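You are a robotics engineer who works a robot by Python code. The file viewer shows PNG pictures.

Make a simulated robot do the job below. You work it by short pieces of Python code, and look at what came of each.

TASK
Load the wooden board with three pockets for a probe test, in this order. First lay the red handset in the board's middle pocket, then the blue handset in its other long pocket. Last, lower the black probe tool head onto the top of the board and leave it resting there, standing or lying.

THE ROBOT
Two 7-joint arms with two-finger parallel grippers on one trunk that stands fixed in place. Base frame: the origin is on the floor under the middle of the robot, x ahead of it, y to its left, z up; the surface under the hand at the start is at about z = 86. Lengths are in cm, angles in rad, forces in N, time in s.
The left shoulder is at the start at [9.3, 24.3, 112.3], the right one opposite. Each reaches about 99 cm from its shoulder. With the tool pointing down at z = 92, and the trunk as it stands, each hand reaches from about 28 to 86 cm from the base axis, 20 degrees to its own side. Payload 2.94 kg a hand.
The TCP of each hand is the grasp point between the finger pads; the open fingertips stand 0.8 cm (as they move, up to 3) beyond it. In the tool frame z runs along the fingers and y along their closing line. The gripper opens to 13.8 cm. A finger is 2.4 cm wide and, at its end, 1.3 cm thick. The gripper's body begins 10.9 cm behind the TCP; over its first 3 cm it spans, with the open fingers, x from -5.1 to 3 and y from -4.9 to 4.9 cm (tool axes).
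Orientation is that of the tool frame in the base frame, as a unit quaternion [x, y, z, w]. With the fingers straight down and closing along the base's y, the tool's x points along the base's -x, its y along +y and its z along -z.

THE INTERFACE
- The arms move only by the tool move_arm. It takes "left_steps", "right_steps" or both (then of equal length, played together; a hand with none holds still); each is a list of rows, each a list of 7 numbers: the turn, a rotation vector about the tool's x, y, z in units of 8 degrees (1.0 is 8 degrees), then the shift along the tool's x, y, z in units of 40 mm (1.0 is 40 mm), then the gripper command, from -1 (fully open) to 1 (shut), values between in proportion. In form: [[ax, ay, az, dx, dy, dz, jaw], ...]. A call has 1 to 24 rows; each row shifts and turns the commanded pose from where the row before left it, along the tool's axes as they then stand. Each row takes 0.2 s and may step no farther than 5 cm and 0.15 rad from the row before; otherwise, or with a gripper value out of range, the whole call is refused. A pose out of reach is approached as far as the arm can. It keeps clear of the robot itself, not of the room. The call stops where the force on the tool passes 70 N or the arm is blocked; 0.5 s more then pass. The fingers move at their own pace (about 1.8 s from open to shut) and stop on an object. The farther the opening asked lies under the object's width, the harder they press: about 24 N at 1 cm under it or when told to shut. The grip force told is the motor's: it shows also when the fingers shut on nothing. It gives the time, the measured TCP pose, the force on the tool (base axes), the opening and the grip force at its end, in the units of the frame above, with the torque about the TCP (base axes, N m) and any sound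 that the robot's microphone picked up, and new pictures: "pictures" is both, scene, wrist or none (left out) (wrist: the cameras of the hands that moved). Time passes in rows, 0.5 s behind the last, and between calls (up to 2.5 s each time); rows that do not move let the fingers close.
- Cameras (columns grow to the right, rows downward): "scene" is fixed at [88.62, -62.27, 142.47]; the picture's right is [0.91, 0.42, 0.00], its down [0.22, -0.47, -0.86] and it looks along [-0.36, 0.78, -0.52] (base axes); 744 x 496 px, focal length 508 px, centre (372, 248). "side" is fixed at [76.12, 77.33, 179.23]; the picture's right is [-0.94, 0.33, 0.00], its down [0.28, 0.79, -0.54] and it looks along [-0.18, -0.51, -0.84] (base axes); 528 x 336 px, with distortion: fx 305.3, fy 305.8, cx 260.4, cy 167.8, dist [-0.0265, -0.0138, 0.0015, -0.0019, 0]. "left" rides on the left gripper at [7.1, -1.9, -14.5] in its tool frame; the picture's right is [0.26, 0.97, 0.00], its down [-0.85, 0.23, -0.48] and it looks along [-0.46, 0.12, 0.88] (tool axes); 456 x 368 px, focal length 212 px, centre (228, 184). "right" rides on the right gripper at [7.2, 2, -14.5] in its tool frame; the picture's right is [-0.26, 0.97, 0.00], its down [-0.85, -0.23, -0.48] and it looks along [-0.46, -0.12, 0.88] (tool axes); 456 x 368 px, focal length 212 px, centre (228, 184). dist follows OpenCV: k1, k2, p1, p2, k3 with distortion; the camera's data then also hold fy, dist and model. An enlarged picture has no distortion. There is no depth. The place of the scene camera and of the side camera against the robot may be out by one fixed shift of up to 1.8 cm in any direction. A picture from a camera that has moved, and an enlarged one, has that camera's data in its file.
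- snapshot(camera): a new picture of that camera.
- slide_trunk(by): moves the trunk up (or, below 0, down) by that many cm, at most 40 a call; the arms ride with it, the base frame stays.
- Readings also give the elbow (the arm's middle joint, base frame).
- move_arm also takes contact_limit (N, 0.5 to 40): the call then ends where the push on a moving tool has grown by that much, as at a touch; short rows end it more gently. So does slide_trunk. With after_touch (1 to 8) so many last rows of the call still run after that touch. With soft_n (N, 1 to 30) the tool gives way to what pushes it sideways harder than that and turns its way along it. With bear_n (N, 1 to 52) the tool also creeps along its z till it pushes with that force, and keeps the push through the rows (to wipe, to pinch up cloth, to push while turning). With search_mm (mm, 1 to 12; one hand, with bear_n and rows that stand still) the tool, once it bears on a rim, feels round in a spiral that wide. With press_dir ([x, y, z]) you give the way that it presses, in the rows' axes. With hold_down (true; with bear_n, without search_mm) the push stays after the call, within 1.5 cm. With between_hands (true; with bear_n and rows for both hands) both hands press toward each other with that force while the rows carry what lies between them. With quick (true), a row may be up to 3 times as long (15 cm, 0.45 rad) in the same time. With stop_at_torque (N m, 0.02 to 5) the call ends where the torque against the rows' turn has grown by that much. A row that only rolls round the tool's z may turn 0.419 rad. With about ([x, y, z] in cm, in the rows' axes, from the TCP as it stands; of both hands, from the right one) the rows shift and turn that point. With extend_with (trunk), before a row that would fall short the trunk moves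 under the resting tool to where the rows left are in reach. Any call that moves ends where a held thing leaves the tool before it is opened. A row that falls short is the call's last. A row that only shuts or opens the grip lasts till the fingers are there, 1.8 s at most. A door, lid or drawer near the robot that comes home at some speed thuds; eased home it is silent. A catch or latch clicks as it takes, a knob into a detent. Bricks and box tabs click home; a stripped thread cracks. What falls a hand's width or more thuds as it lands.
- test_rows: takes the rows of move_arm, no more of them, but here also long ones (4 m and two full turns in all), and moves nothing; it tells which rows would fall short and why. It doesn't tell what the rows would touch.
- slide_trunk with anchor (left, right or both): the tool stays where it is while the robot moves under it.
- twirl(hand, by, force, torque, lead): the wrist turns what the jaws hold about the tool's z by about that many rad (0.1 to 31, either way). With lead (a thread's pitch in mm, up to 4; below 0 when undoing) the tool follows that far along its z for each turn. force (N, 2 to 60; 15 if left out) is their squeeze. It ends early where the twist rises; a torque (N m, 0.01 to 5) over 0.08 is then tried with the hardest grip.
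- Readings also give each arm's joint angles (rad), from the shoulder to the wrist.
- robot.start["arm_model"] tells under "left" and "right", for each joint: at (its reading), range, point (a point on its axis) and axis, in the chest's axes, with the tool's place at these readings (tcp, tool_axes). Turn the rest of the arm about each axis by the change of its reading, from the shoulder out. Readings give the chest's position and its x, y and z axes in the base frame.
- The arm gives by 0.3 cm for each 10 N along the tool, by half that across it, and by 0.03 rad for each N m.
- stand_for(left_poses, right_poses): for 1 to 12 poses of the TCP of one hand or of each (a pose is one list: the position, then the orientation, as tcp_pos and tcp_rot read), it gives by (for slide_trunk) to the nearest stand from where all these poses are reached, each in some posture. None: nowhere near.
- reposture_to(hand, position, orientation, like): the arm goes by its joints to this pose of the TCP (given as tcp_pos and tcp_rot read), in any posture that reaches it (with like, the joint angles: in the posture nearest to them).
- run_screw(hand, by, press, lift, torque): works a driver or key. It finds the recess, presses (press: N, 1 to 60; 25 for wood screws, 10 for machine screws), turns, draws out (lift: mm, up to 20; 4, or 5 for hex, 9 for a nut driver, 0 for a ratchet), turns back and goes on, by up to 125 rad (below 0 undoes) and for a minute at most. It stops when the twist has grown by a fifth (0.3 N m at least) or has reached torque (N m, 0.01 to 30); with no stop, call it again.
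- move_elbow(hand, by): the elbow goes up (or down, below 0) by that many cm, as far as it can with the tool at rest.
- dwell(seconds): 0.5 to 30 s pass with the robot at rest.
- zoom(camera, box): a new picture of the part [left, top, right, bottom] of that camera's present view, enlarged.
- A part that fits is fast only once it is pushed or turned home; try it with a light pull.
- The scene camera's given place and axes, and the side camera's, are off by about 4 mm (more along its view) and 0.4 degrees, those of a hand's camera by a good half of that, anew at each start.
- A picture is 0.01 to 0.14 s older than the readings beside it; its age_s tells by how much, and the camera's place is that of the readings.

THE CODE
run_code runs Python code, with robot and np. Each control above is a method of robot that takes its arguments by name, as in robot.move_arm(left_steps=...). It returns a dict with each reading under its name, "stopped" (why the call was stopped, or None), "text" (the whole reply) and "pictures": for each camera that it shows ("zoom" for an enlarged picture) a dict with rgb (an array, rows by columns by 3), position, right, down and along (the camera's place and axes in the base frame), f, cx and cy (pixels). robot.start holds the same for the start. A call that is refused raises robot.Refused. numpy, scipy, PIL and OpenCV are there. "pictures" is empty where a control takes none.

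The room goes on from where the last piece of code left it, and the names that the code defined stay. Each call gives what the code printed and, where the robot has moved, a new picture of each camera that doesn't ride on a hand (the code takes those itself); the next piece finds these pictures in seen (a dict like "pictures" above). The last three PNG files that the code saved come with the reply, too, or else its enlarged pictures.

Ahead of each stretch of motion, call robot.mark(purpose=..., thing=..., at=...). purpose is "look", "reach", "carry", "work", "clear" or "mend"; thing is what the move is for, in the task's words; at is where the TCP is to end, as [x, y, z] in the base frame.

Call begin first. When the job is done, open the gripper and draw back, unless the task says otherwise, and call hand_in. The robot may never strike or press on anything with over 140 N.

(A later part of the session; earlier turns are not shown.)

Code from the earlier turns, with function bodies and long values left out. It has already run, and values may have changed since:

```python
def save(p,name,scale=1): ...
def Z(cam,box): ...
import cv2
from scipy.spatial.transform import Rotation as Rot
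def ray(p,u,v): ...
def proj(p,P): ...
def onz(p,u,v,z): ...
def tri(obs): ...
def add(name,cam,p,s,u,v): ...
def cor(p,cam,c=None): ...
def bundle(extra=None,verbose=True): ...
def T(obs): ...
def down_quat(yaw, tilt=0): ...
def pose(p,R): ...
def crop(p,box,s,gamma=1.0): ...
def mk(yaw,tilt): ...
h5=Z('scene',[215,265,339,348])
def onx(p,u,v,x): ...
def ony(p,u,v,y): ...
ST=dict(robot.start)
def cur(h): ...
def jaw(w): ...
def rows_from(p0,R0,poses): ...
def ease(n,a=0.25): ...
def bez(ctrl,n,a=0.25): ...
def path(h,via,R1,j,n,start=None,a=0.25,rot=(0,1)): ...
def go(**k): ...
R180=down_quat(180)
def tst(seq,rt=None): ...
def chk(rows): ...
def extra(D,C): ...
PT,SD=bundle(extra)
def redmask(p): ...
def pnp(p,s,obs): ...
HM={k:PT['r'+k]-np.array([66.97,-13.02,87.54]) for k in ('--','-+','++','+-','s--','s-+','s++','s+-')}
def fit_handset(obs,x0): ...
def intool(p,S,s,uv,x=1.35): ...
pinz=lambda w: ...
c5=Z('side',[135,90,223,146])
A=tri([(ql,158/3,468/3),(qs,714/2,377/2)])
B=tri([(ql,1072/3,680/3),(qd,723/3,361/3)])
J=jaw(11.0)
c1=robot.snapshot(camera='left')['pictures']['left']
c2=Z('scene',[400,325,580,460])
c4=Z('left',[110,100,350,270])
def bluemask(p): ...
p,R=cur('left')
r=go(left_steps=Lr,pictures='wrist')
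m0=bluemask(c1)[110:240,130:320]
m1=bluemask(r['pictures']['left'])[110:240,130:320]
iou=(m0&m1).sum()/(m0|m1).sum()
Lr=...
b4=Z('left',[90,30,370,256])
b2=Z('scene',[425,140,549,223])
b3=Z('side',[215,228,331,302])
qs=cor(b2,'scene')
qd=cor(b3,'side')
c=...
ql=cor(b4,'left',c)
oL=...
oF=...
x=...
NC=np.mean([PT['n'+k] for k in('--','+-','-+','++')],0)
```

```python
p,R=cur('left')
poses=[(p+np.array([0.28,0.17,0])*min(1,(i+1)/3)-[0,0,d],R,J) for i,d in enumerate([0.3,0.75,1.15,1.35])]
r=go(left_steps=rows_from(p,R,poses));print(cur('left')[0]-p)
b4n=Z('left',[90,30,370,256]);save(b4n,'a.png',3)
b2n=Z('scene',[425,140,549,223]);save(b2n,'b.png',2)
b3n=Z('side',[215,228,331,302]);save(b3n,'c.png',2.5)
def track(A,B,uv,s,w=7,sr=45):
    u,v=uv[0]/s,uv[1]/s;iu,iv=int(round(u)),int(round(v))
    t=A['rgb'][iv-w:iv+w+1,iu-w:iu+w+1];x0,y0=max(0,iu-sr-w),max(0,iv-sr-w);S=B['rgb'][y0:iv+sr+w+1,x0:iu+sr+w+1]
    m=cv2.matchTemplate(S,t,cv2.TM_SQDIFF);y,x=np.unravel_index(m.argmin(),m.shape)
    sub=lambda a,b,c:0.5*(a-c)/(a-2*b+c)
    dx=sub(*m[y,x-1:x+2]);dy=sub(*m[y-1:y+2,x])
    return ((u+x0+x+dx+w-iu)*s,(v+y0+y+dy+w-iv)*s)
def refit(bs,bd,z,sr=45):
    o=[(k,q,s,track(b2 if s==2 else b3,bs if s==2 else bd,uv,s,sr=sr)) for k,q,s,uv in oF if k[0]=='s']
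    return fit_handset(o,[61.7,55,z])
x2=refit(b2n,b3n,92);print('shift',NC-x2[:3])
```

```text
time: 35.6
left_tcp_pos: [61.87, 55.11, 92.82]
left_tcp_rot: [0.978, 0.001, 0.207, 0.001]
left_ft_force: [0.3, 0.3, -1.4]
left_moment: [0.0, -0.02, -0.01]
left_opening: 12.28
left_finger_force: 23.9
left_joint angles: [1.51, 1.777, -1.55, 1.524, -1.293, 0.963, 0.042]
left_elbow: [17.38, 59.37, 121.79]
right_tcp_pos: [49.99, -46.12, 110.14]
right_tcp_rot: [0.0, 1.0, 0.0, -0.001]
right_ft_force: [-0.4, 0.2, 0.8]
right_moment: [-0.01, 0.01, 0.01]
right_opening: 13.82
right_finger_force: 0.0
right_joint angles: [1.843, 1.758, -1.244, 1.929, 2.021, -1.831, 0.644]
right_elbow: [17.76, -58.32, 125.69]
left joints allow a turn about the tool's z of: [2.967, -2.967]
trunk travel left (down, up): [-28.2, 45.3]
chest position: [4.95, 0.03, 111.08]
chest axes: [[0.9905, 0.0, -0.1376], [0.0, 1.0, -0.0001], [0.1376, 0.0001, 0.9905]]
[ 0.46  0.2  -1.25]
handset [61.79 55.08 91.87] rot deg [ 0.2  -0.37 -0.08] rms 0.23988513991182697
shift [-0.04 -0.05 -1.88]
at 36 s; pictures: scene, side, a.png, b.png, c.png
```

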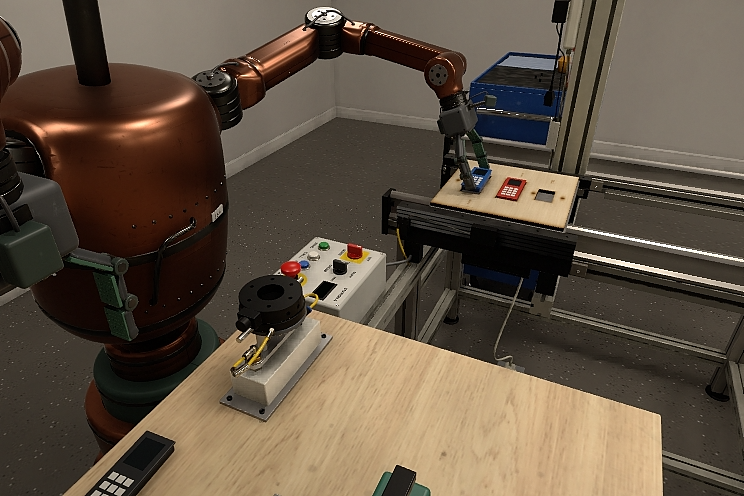

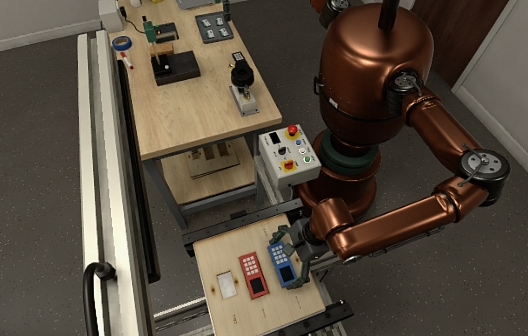

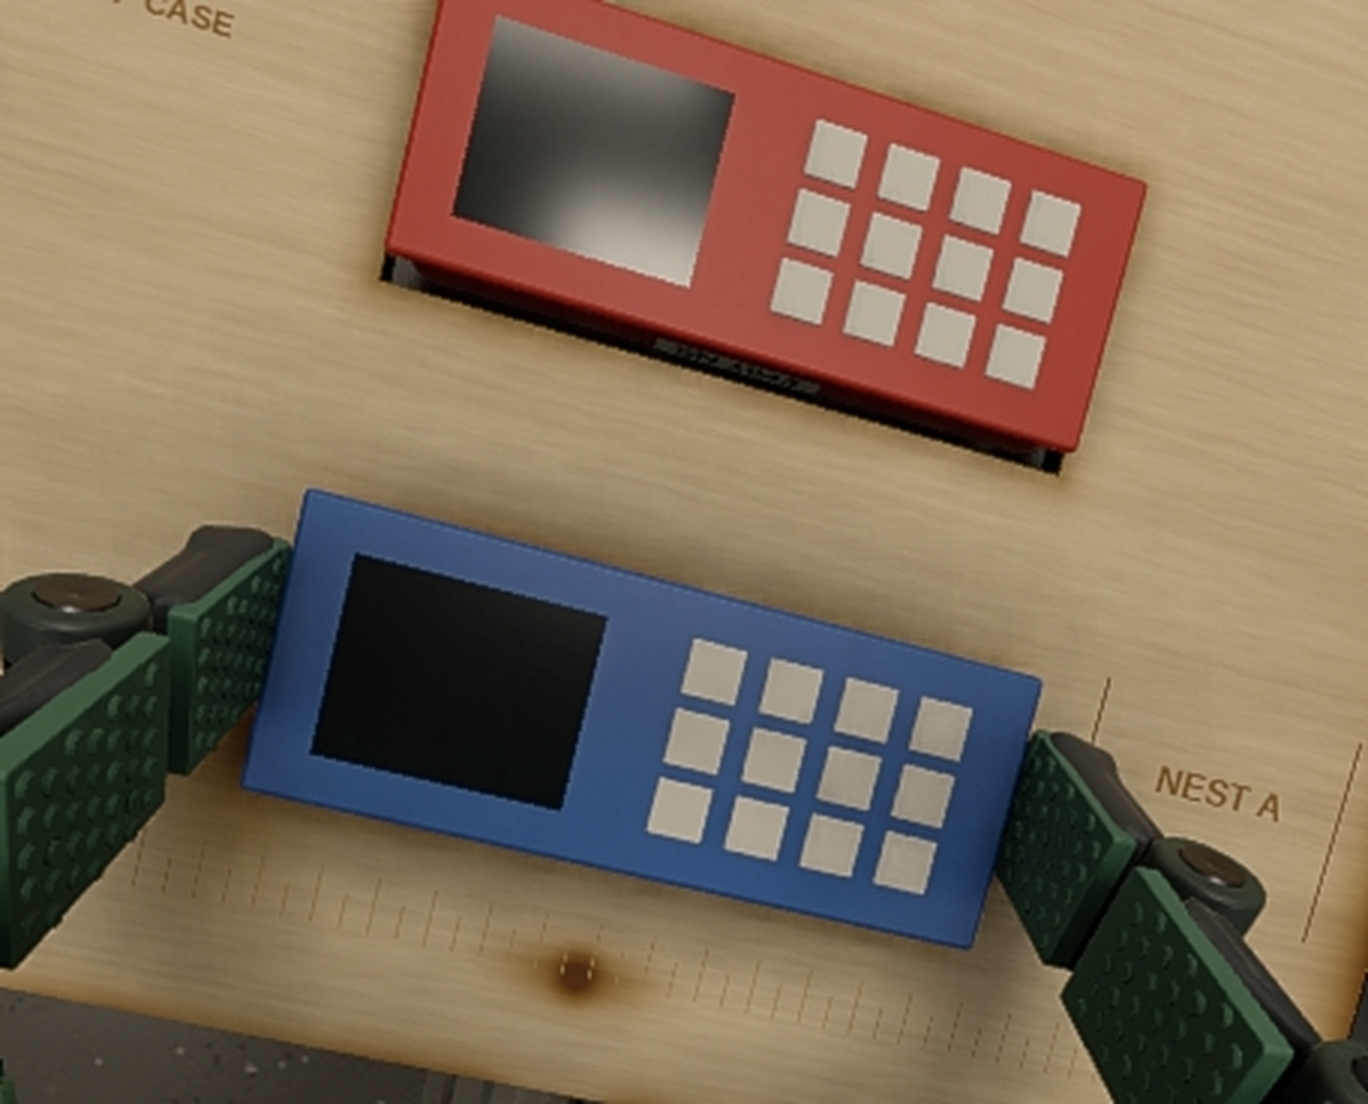

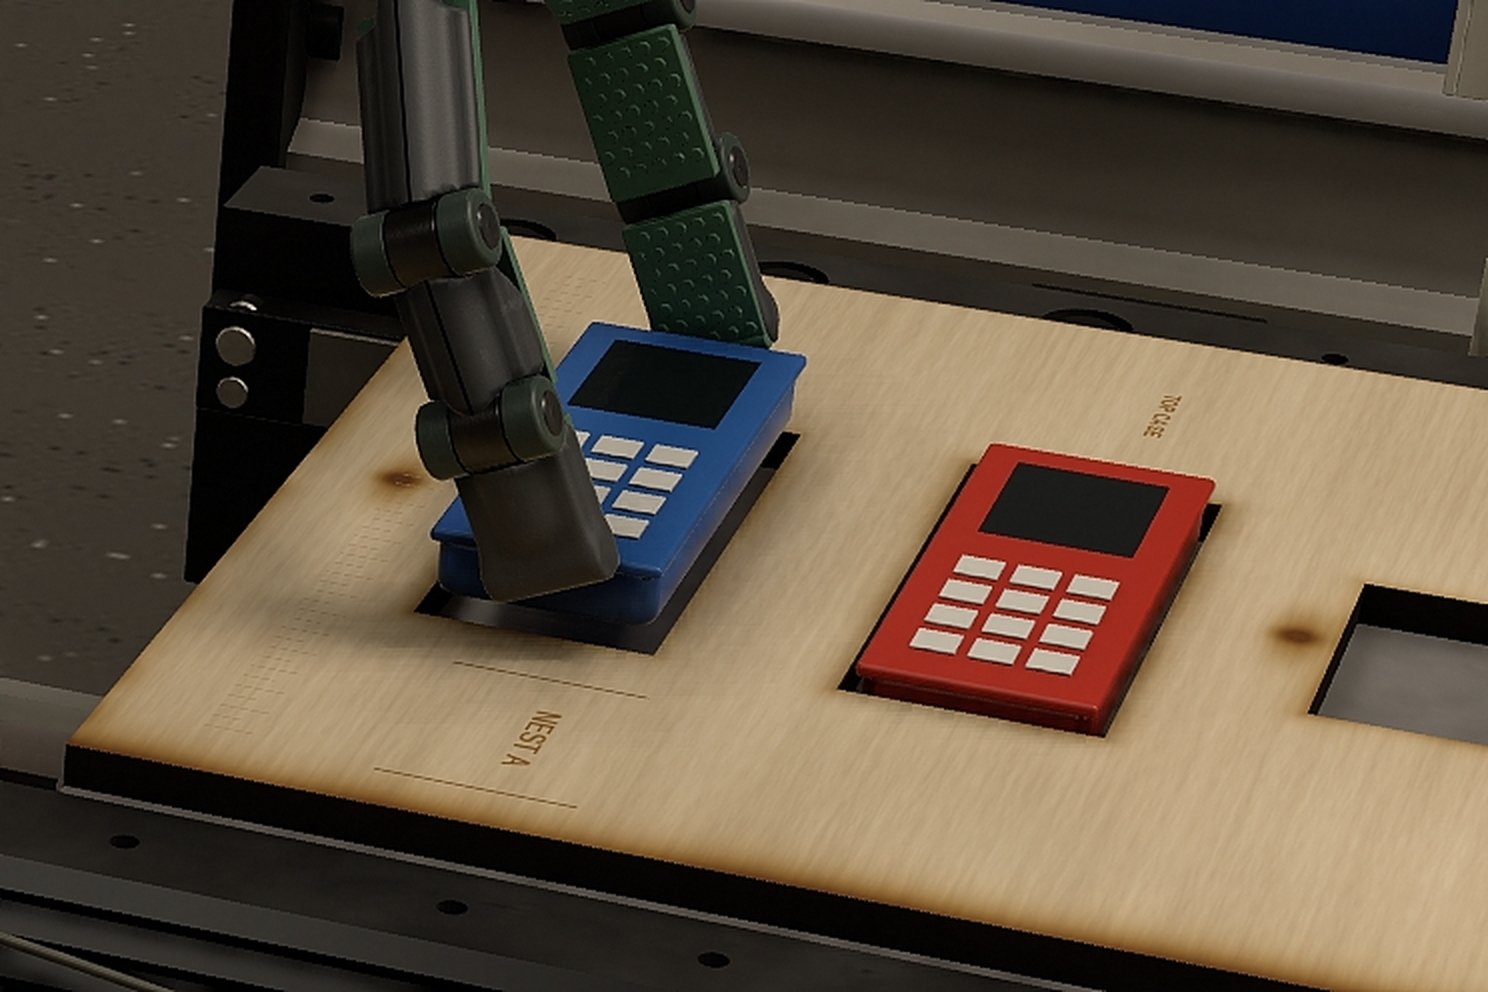

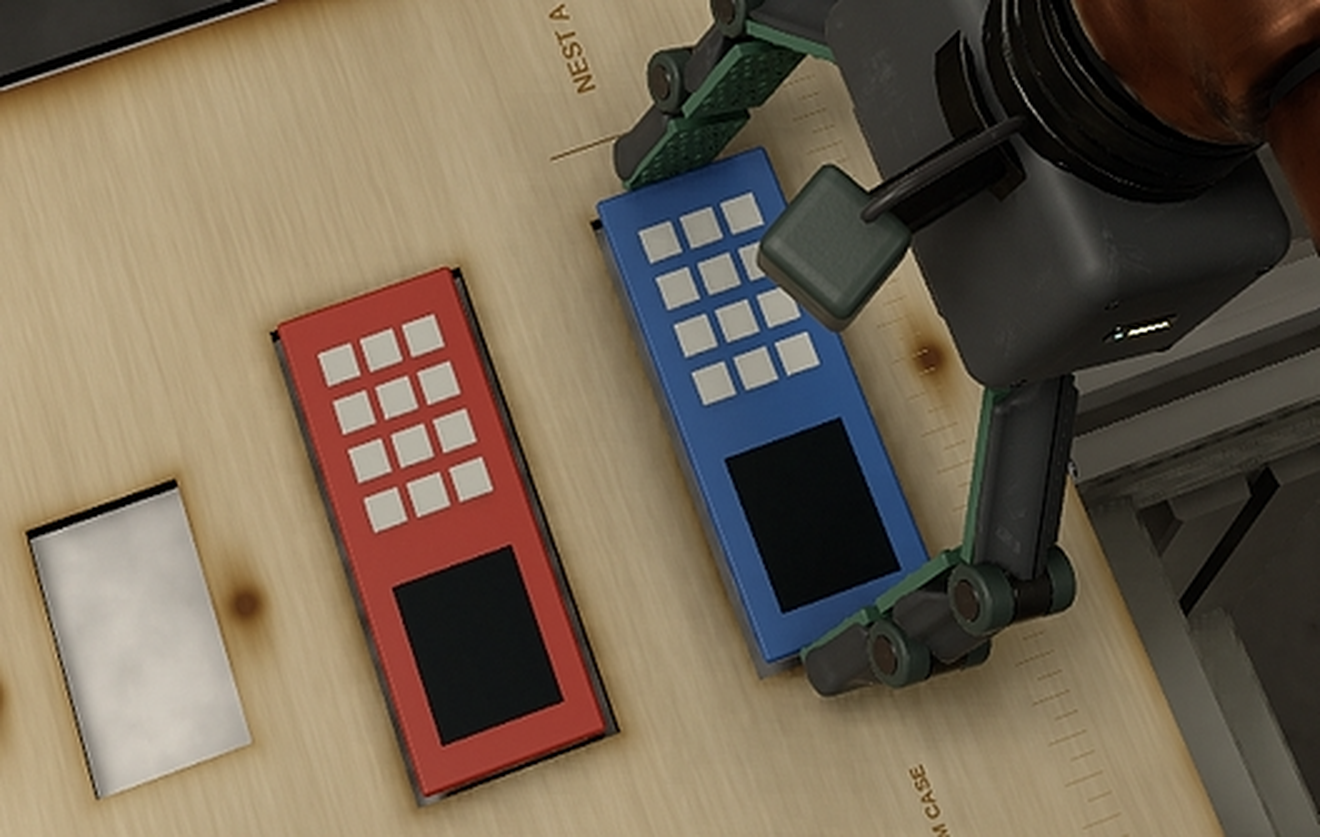

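```python
p,R=cur('left')
poses=[(p+np.array([-0.04,-0.04,0])*min(1,(i+1)/2)-[0,0,d],R,J) for i,d in enumerate([0.15,0.35,0.55,0.72,0.87,1.0,1.1,1.2,1.3])]
r=go(left_steps=rows_from(p,R,poses),contact_limit=4);print(cur('left')[0]-p)
b2n=Z('scene',[425,140,549,223]);save(b2n,'b.png',2)
b3n=Z('side',[215,228,331,302]);save(b3n,'c.png',2.5)
x2=refit(b2n,b3n,91,sr=62);print('shift',NC-x2[:3])
```

```text
time: 37.8
left_tcp_pos: [61.87, 54.93, 91.98]
left_tcp_rot: [0.978, 0.001, 0.206, 0.0]
left_ft_force: [0.2, 0.5, 1.8]
left_moment: [0.07, 0.02, 0.01]
left_opening: 12.28
left_finger_force: 24.0
left_joint angles: [1.494, 1.773, -1.552, 1.529, -1.299, 0.946, 0.045]
left_elbow: [17.5, 59.71, 121.72]
right_tcp_pos: [49.97, -46.13, 110.12]
right_tcp_rot: [0.0, 1.0, 0.0, -0.001]
right_ft_force: [-0.7, -0.1, -0.9]
right_moment: [-0.02, -0.01, 0.02]
right_opening: 13.82
right_finger_force: 0.1
right_joint angles: [1.841, 1.758, -1.244, 1.929, 2.021, -1.831, 0.644]
right_elbow: [17.76, -58.32, 125.69]
left joints allow a turn about the tool's z of: [2.967, -2.967]
trunk travel left (down, up): [-28.1, 45.3]
chest position: [4.93, 0.02, 111.07]
chest axes: [[0.9905, 0.0, -0.1374], [0.0, 1.0, 0.0], [0.1374, 0.0, 0.9905]]
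stopped in row 8 (left hand): the force on the tool changed by as much as was asked; the commanded pose now lies on the row's line, as far along as the tool got
[ 0.   -0.18 -0.84]
handset [61.74 55.02 91.04] rot deg [ 0.48 -0.22 -0.27] rms 0.30687606897986447
shift [ 0.01  0.01 -1.04]
at 38 s; pictures: scene, side, b.png, c.png
```

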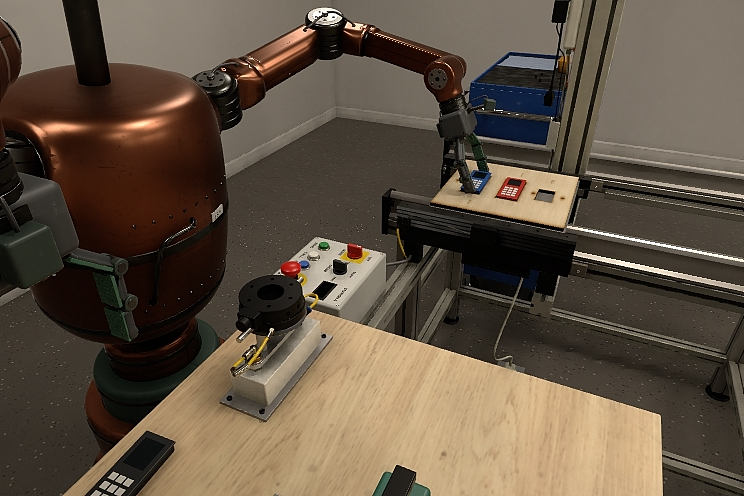

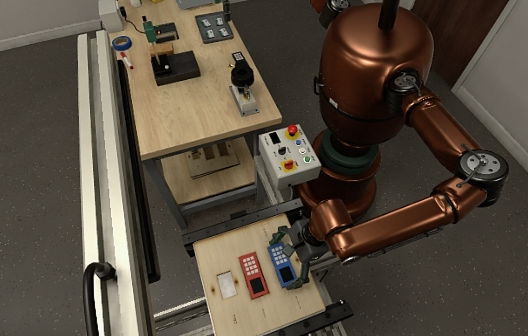

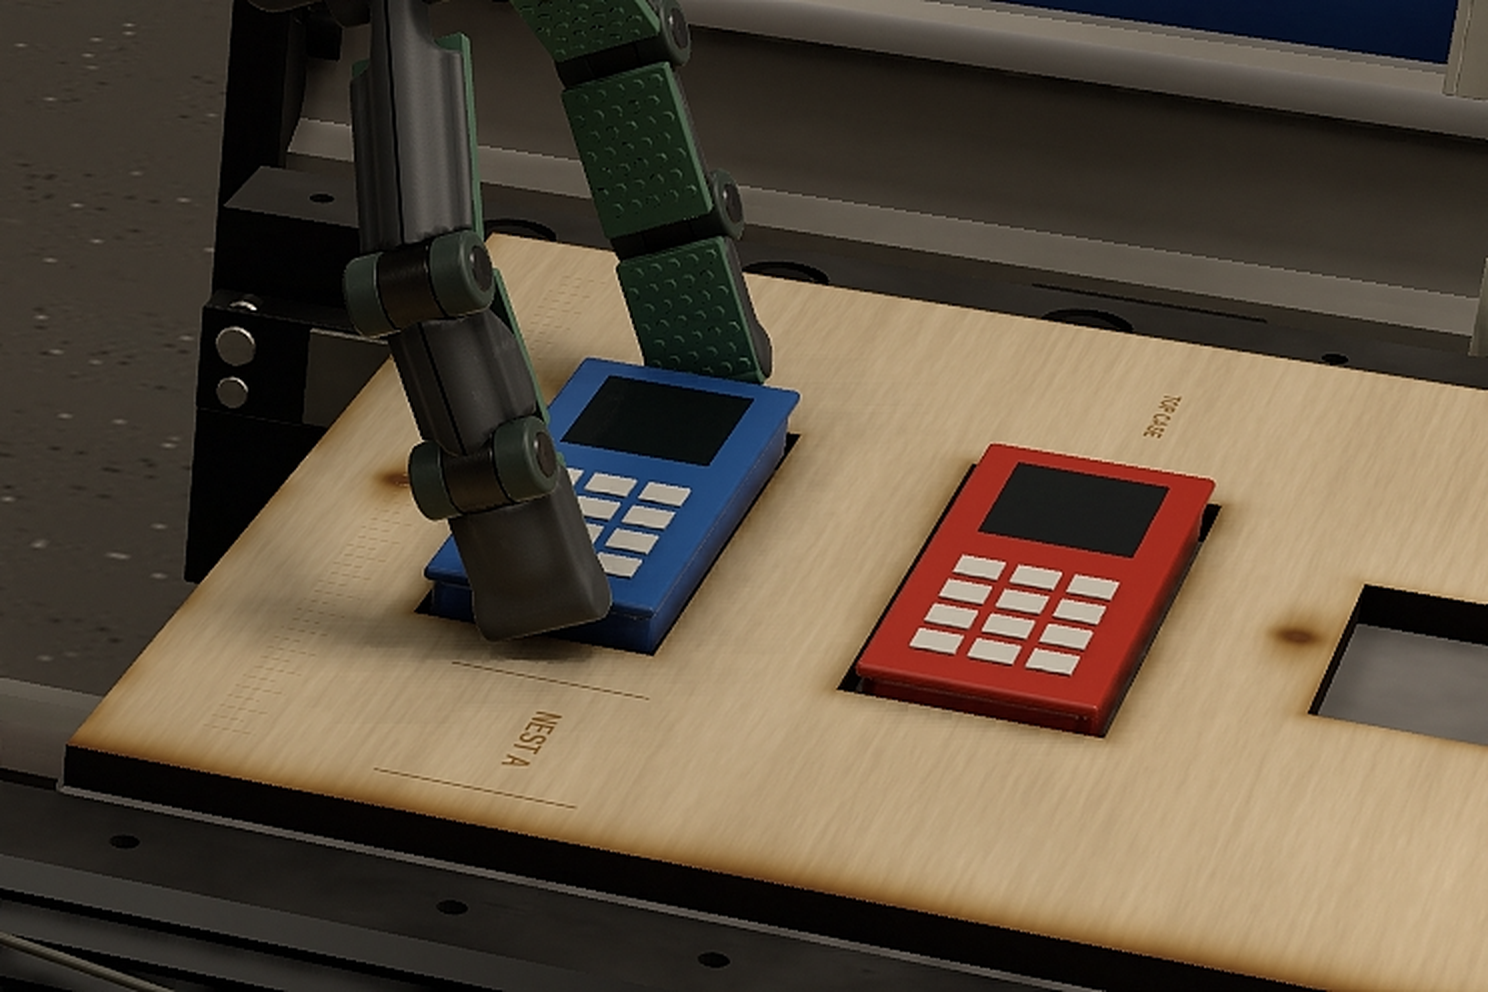

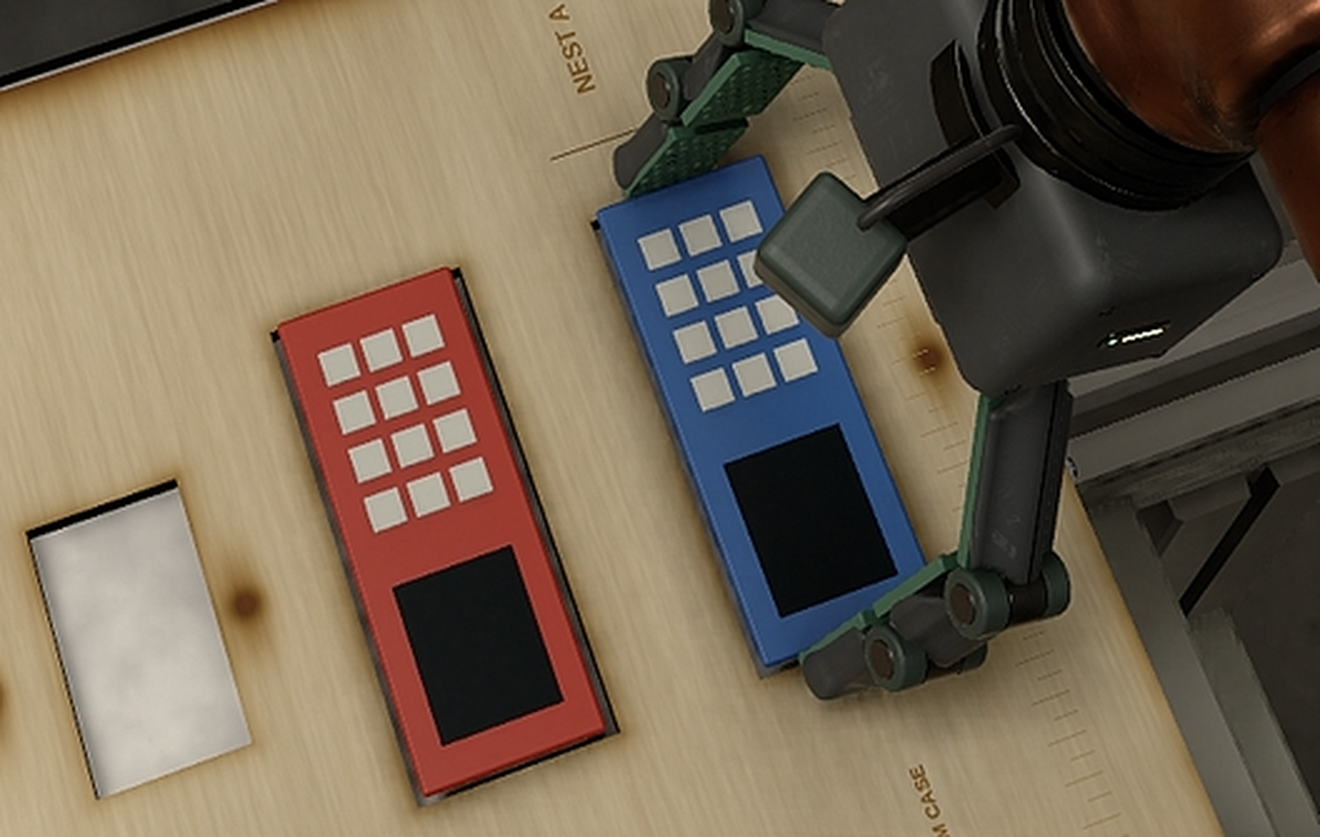

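```python
p,R=cur('left')
robot.mark(purpose='clear',thing='blue handset',at=list(p+[-0.5,0,4]))
up,_=path('left',[p+[-0.5,0,4]],R,jaw(13.3),4,a=0.4)
r=go(left_steps=[[0,0,0,0,0,0,jaw(13.3)]]+up)
b2n=Z('scene',[425,140,549,223]);save(b2n,'b.png',2)
b3n=Z('side',[215,228,331,302]);save(b3n,'c.png',2.5)
x2=refit(b2n,b3n,90.6,sr=70);print('shift',NC-x2[:3])
```

```text
time: 39.4
left_tcp_pos: [61.17, 55.11, 95.92]
left_tcp_rot: [0.978, 0.001, 0.206, 0.0]
left_ft_force: [-0.3, 0.1, 0.6]
left_moment: [0.0, -0.01, 0.0]
left_opening: 13.27
left_finger_force: 0.1
left_joint angles: [1.536, 1.803, -1.501, 1.531, -1.297, 1.042, 0.042]
left_elbow: [16.52, 59.66, 122.74]
right_tcp_pos: [49.98, -46.12, 110.12]
right_tcp_rot: [0.0, 1.0, 0.0, -0.001]
right_ft_force: [-0.2, 0.1, 0.6]
right_moment: [-0.01, 0.02, -0.01]
right_opening: 13.82
right_finger_force: 0.1
right_joint angles: [1.843, 1.758, -1.244, 1.929, 2.021, -1.831, 0.644]
right_elbow: [17.76, -58.32, 125.69]
left joints allow a turn about the tool's z of: [2.967, -2.967]
trunk travel left (down, up): [-28.1, 45.3]
chest position: [4.94, 0.03, 111.08]
chest axes: [[0.9905, 0.0, -0.1375], [0.0, 1.0, -0.0001], [0.1375, 0.0001, 0.9905]]
handset [61.76 55.16 91.81] rot deg [-12.98  15.95  -0.9 ] rms 5.2676956719178945
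shift [-0.01 -0.13 -1.81]
at 39 s; pictures: scene, side, b.png, c.png
```

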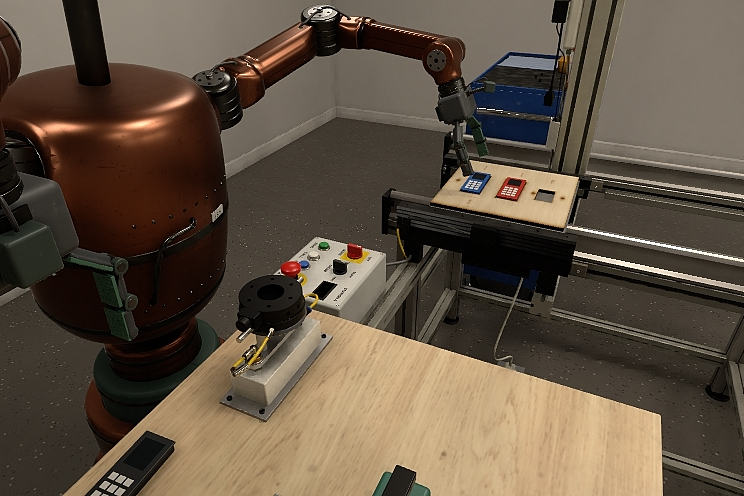

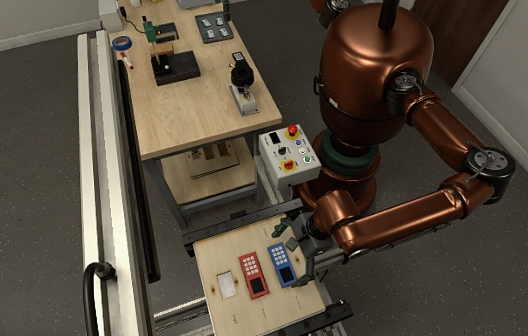

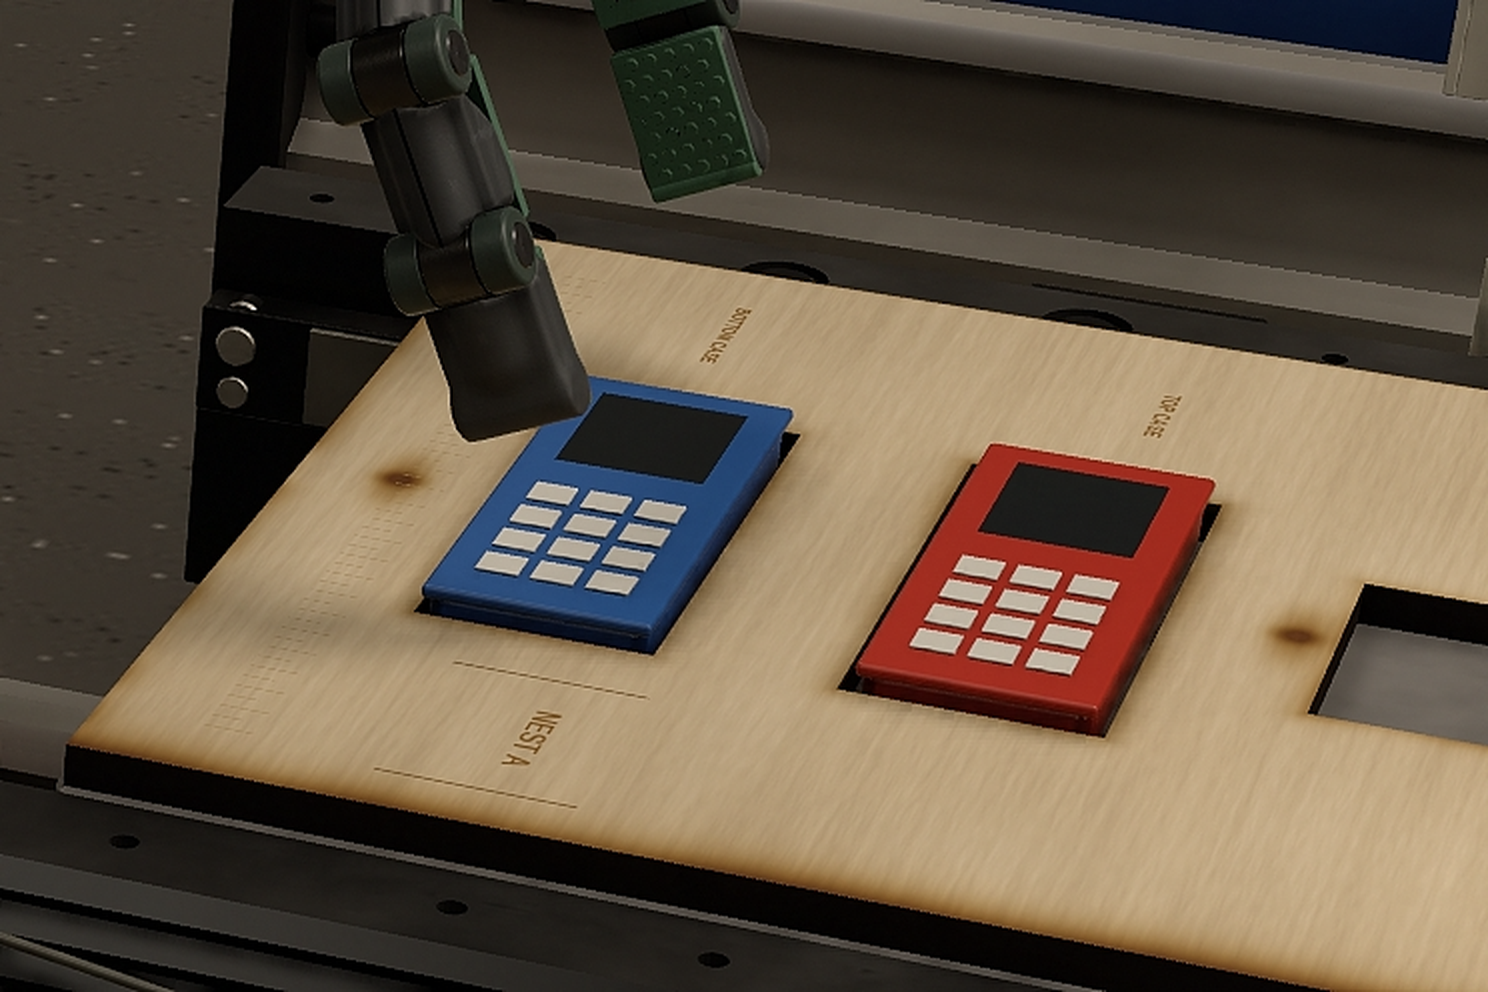

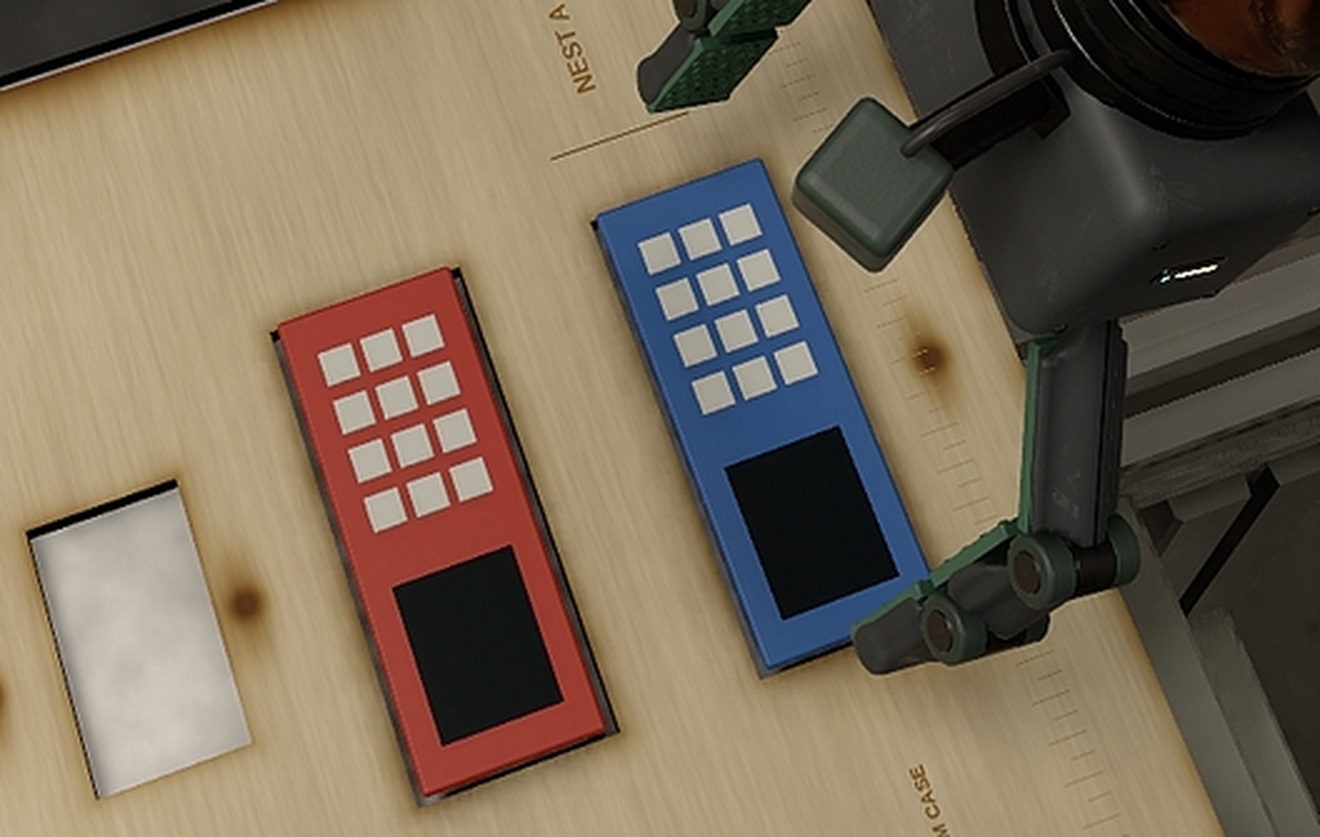

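```python
xb=fit_handset([('s-+',qs,2,(604,393)),('s++',qs,2,(748,416)),('s+-',qs,2,(701,483)),('s--',qs,2,(554,458)),('--',qs,2,(419,592)),('+-',qs,2,(648,631)),('++',qs,2,(796,411)),('s--',qd,2.5,(839,425)),('s+-',qd,2.5,(724,467)),('s++',qd,2.5,(782,620)),('s-+',qd,2.5,(899,576)),('--',qd,2.5,(760,157)),('+-',qd,2.5,(595,215))],[61.7,55,90.6])
q5=cor(h5,'scene')
H=np.array([onz(q5,u/2,v/2,100.55) for u,v in [(690,168),(916,233),(902,394),(645,493),(411,419),(443,256)]]);HC=H.mean(0);print('centre',HC)
print('conn',onx(q5,312/2,737/2,HC[0])-HC)
for t in (0,10,20):
    Rg=down_quat(180,t);zt=Rg.as_matrix()[:,2]
    G=HC+[0,-1.25,-1.0]-0.9*zt
    for psi in (0,45,75):
        Rh=Rot.from_euler('z',psi,degrees=True)*Rot.from_euler('y',-66,degrees=True)
        A=np.array([72,45,90]);O=A-Rh.apply([-4.55,0,-3.85])
        F=O+Rh.apply(G-HC);Rm=Rot.from_euler('z',psi,degrees=True)*Rot.from_euler('y',-20,degrees=True)
        seq=[([55,10,106],Rg),(G+[0,0,5],Rg),(G,Rg),(G+[0,0,6],Rg),([70,42,107],Rm*Rg),(F+[0,0,3],Rh*Rg),(F,Rh*Rg),(F+Rh.apply([0,0,6])+[0,0,3],Rh*Rg)]
        print(t,psi,F,tst(seq))
```

```text
handset [61.69 54.98 90.64] rot deg [ 0.22 -0.28  0.13] rms 0.3751580338363369
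centre [ 50.98 -17.04 100.55]
conn [ 0.   -6.87 -0.99]
0 0 [70.42 43.75 95.68] every row is in reach
0 45 [71.77 43.   95.68] every row is in reach
0 75 [72.8  43.16 95.68] every row is in reach
10 0 [70.37 43.75 95.53] every row is in reach
10 45 [71.73 42.97 95.53] every row is in reach
10 75 [72.79 43.11 95.53] every row is in reach
20 0 [70.35 43.75 95.38] every row is in reach
20 45 [71.72 42.95 95.38] every row is in reach
20 75 [72.78 43.08 95.38] every row is in reach
at 39 s; pictures: scene, side
```

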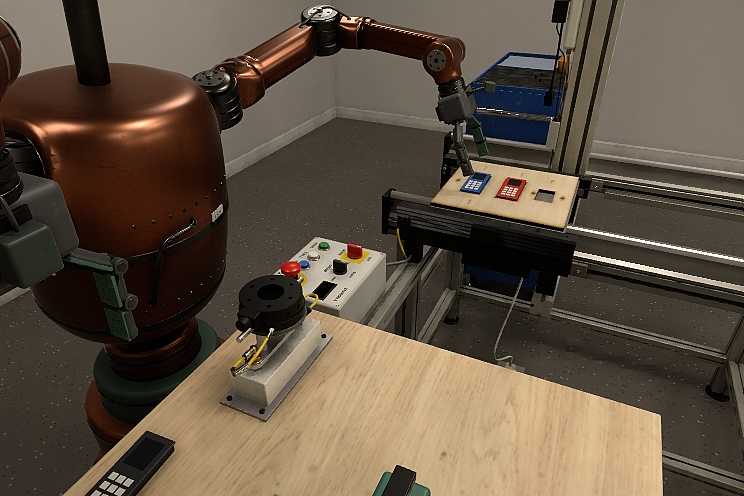

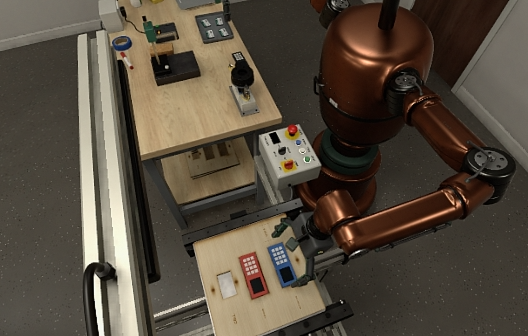

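```python
G=np.array([HC[0],HC[1]-1.26,100.45])
Lr,Lp=path('left',[[59,48,105],[53,5,107],[G[0],G[1],107],[G[0],G[1],103.5]],R180,jaw(12.6),24,rot=(0,0.8));chk(Lr)
print(np.array([q[0] for q in Lp[12:]]))
t=robot.test_rows(left_steps=Lr)['text'];print(t)
if t.startswith('every'):
    robot.mark(purpose='reach',thing='black probe tool head',at=list(G))
    go(left_steps=Lr)
    d1=Z('left',[70,40,390,298]);crop(d1,[0,0,456,368],3,0.55).save('a.png')
    d2=Z('scene',[190,235,355,345]);crop(d2,[0,0,744,496],2,0.55).save('b.png')
```

```text
max step cm 4.25 rad 0.029
[[ 54.79  14.82 105.39]
 [ 54.25  10.61 105.64]
 [ 53.73   6.39 105.83]
 [ 53.21   2.18 105.95]
 [ 52.71  -2.04 105.99]
 [ 52.23  -6.27 105.93]
 [ 51.8  -10.13 105.75]
 [ 51.47 -13.29 105.45]
 [ 51.22 -15.72 105.04]
 [ 51.06 -17.4  104.5 ]
 [ 50.98 -18.21 103.84]
 [ 50.98 -18.3  103.5 ]]
every row is in reach
time: 45.1
left_tcp_pos: [50.84, -18.48, 103.66]
left_tcp_rot: [1.0, 0.0, -0.001, 0.001]
left_ft_force: [0.2, 0.0, -1.1]
left_moment: [-0.03, 0.01, 0.01]
left_opening: 12.61
left_finger_force: 0.1
left_joint angles: [2.108, 0.311, -1.417, 1.117, -1.157, 1.597, 1.244]
left_elbow: [43.38, 15.45, 127.19]
right_tcp_pos: [49.91, -46.21, 110.11]
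right_tcp_rot: [0.0, 1.0, 0.0, -0.001]
right_ft_force: [0.3, -0.4, -0.2]
right_moment: [0.02, 0.01, 0.02]
right_opening: 13.82
right_finger_force: 0.1
right_joint angles: [1.841, 1.758, -1.246, 1.929, 2.021, -1.829, 0.644]
right_elbow: [17.91, -58.39, 125.69]
left joints allow a turn about the tool's z of: [4.189, -2.443]
trunk travel left (down, up): [-28.1, 45.3]
chest position: [4.96, -0.08, 111.08]
chest axes: [[0.9906, 0.0, -0.1371], [0.0, 1.0, 0.0005], [0.1371, -0.0005, 0.9906]]
at 45 s; pictures: scene, side, a.png, b.png
```

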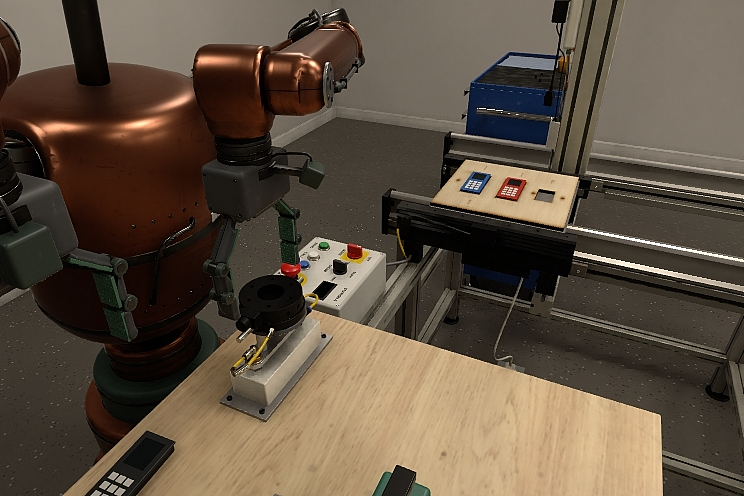

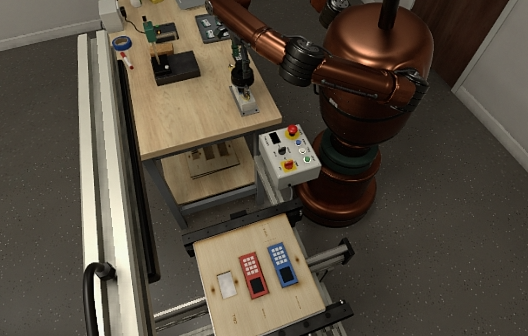

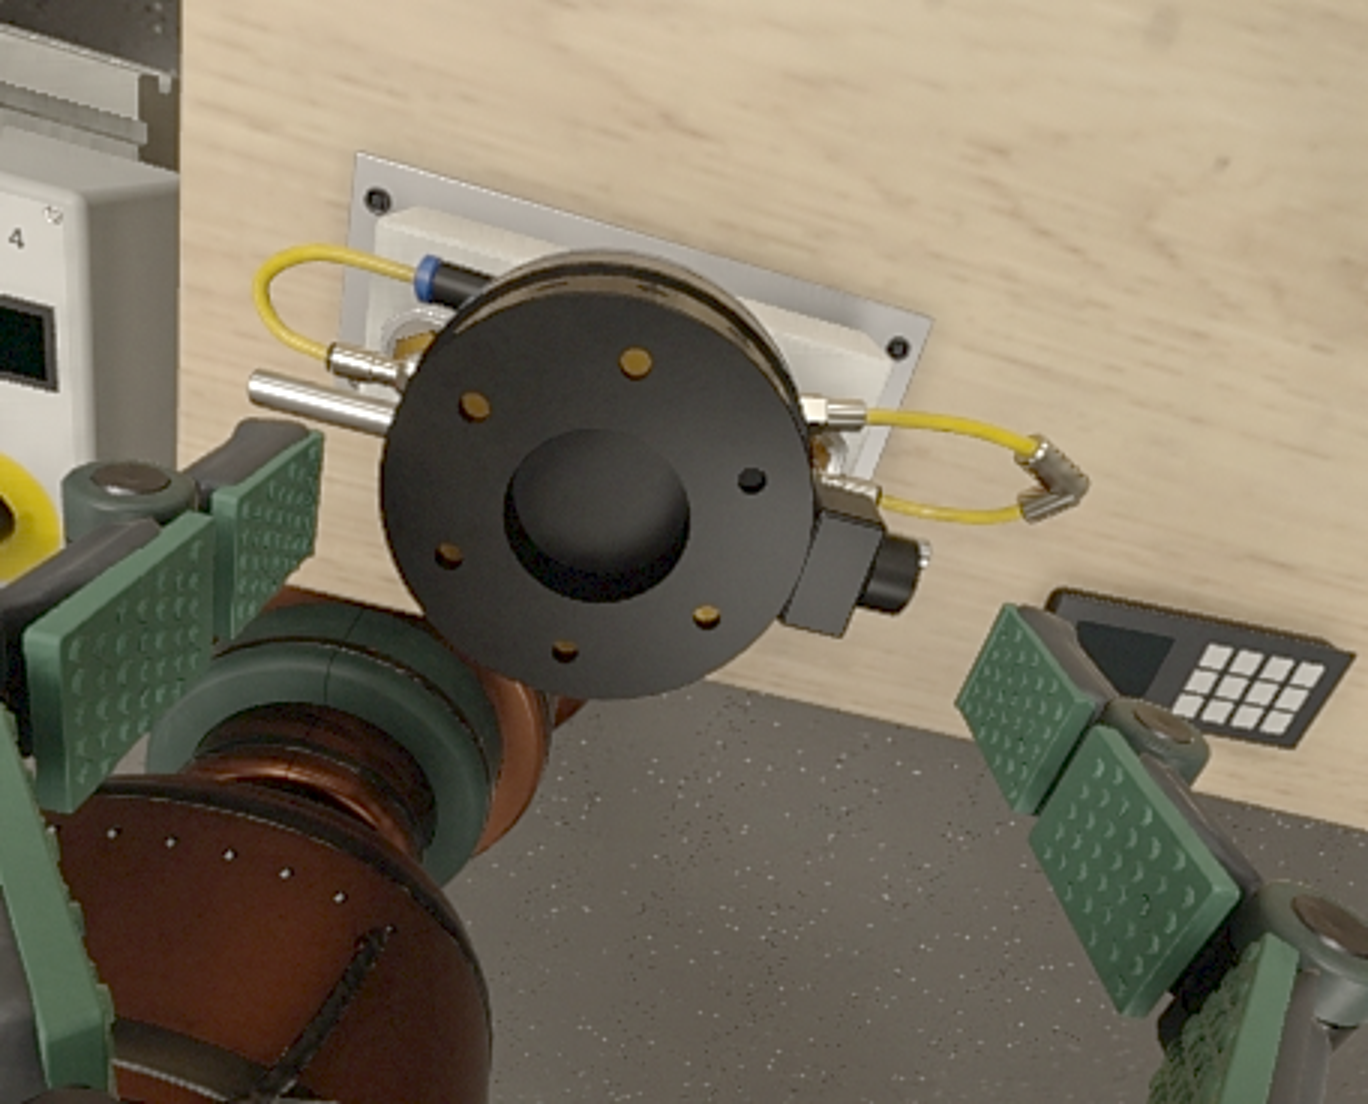

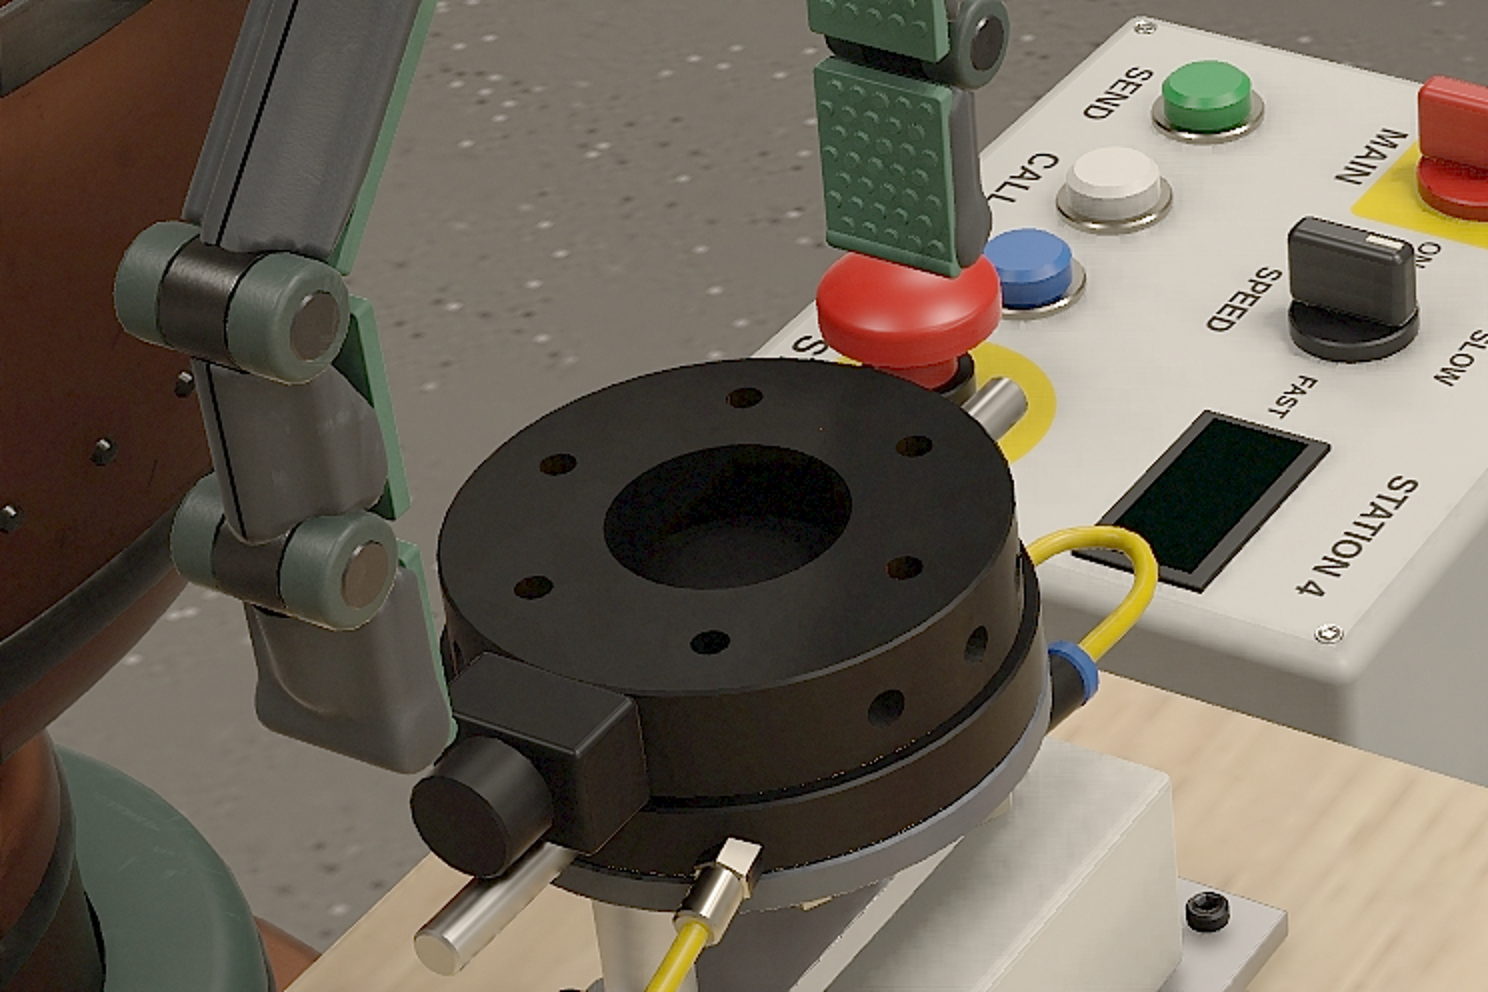

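```python
for i,h in enumerate(H): PT['H%d'%i]=h
c=pnp(d1,3,[('H0',(448,555)),('H1',(474,406)),('H2',(636,363)),('H3',(751,479)),('H4',(707,616)),('H5',(565,651)),('s4',(53,213))])
ql=cor(d1,'left',c);qs=cor(d2,'scene');p,R=cur('left');F={}
for n,a,b in [('far tip -x',(315,551),(827,244)),('far tip +x',(324,435),(957,278)),('far pin',(130,479),(986,40)),('near pin',(1165,724),(366,575)),('near pin up',(1325,927),(313,325)),('blk+x',(883,527),(577,754)),('blk-x',(841,638),(430,705)),('pin+',(252,389),(1005,400)),('pin-',(924,555),(436,952))]:
    X,e=tri([(ql,a[0]/3,a[1]/3),(qs,b[0]/2,b[1]/2)]);F[n]=X;print(n,X-HC,R.inv().apply(X-p),np.round(e,2))
mid=(F['far pin']+F['near pin'])/2-[1.33,0,0];print('finger centre rel head',mid-HC)
```

```text
pnp [-0.19  0.06  0.01] [-0.16  0.22  0.07] rms 0.5222130918467474
far tip -x [-1.26  4.91  1.77] [-1.12 -6.35  1.33] [0. 0.]
far tip +x [1.07 4.97 1.73] [ 1.21 -6.42  1.36] [0.08 0.08]
far pin [1.21 6.28 5.46] [ 1.34 -7.72 -2.37] [0.01 0.01]
near pin [ 1.29 -9.15  5.49] [ 1.42  7.71 -2.37] [0.03 0.03]
near pin up [ 1.21 -9.18  9.44] [ 1.33  7.75 -6.32] [0.03 0.03]
blk+x [ 1.31 -5.67 -0.08] [1.46 4.22 3.19] [0.01 0.01]
blk-x [-1.3  -5.71 -0.01] [-1.15  4.26  3.13] [0.05 0.05]
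pin+ [-0.22  7.96 -2.89] [-0.07 -9.41  5.98] [0.02 0.02]
pin- [ 0.02 -7.78 -2.61] [0.17 6.32 5.74] [0.01 0.01]
finger centre rel head [-0.08 -1.43  5.48]
at 45 s; pictures: none, as the robot has not moved
```

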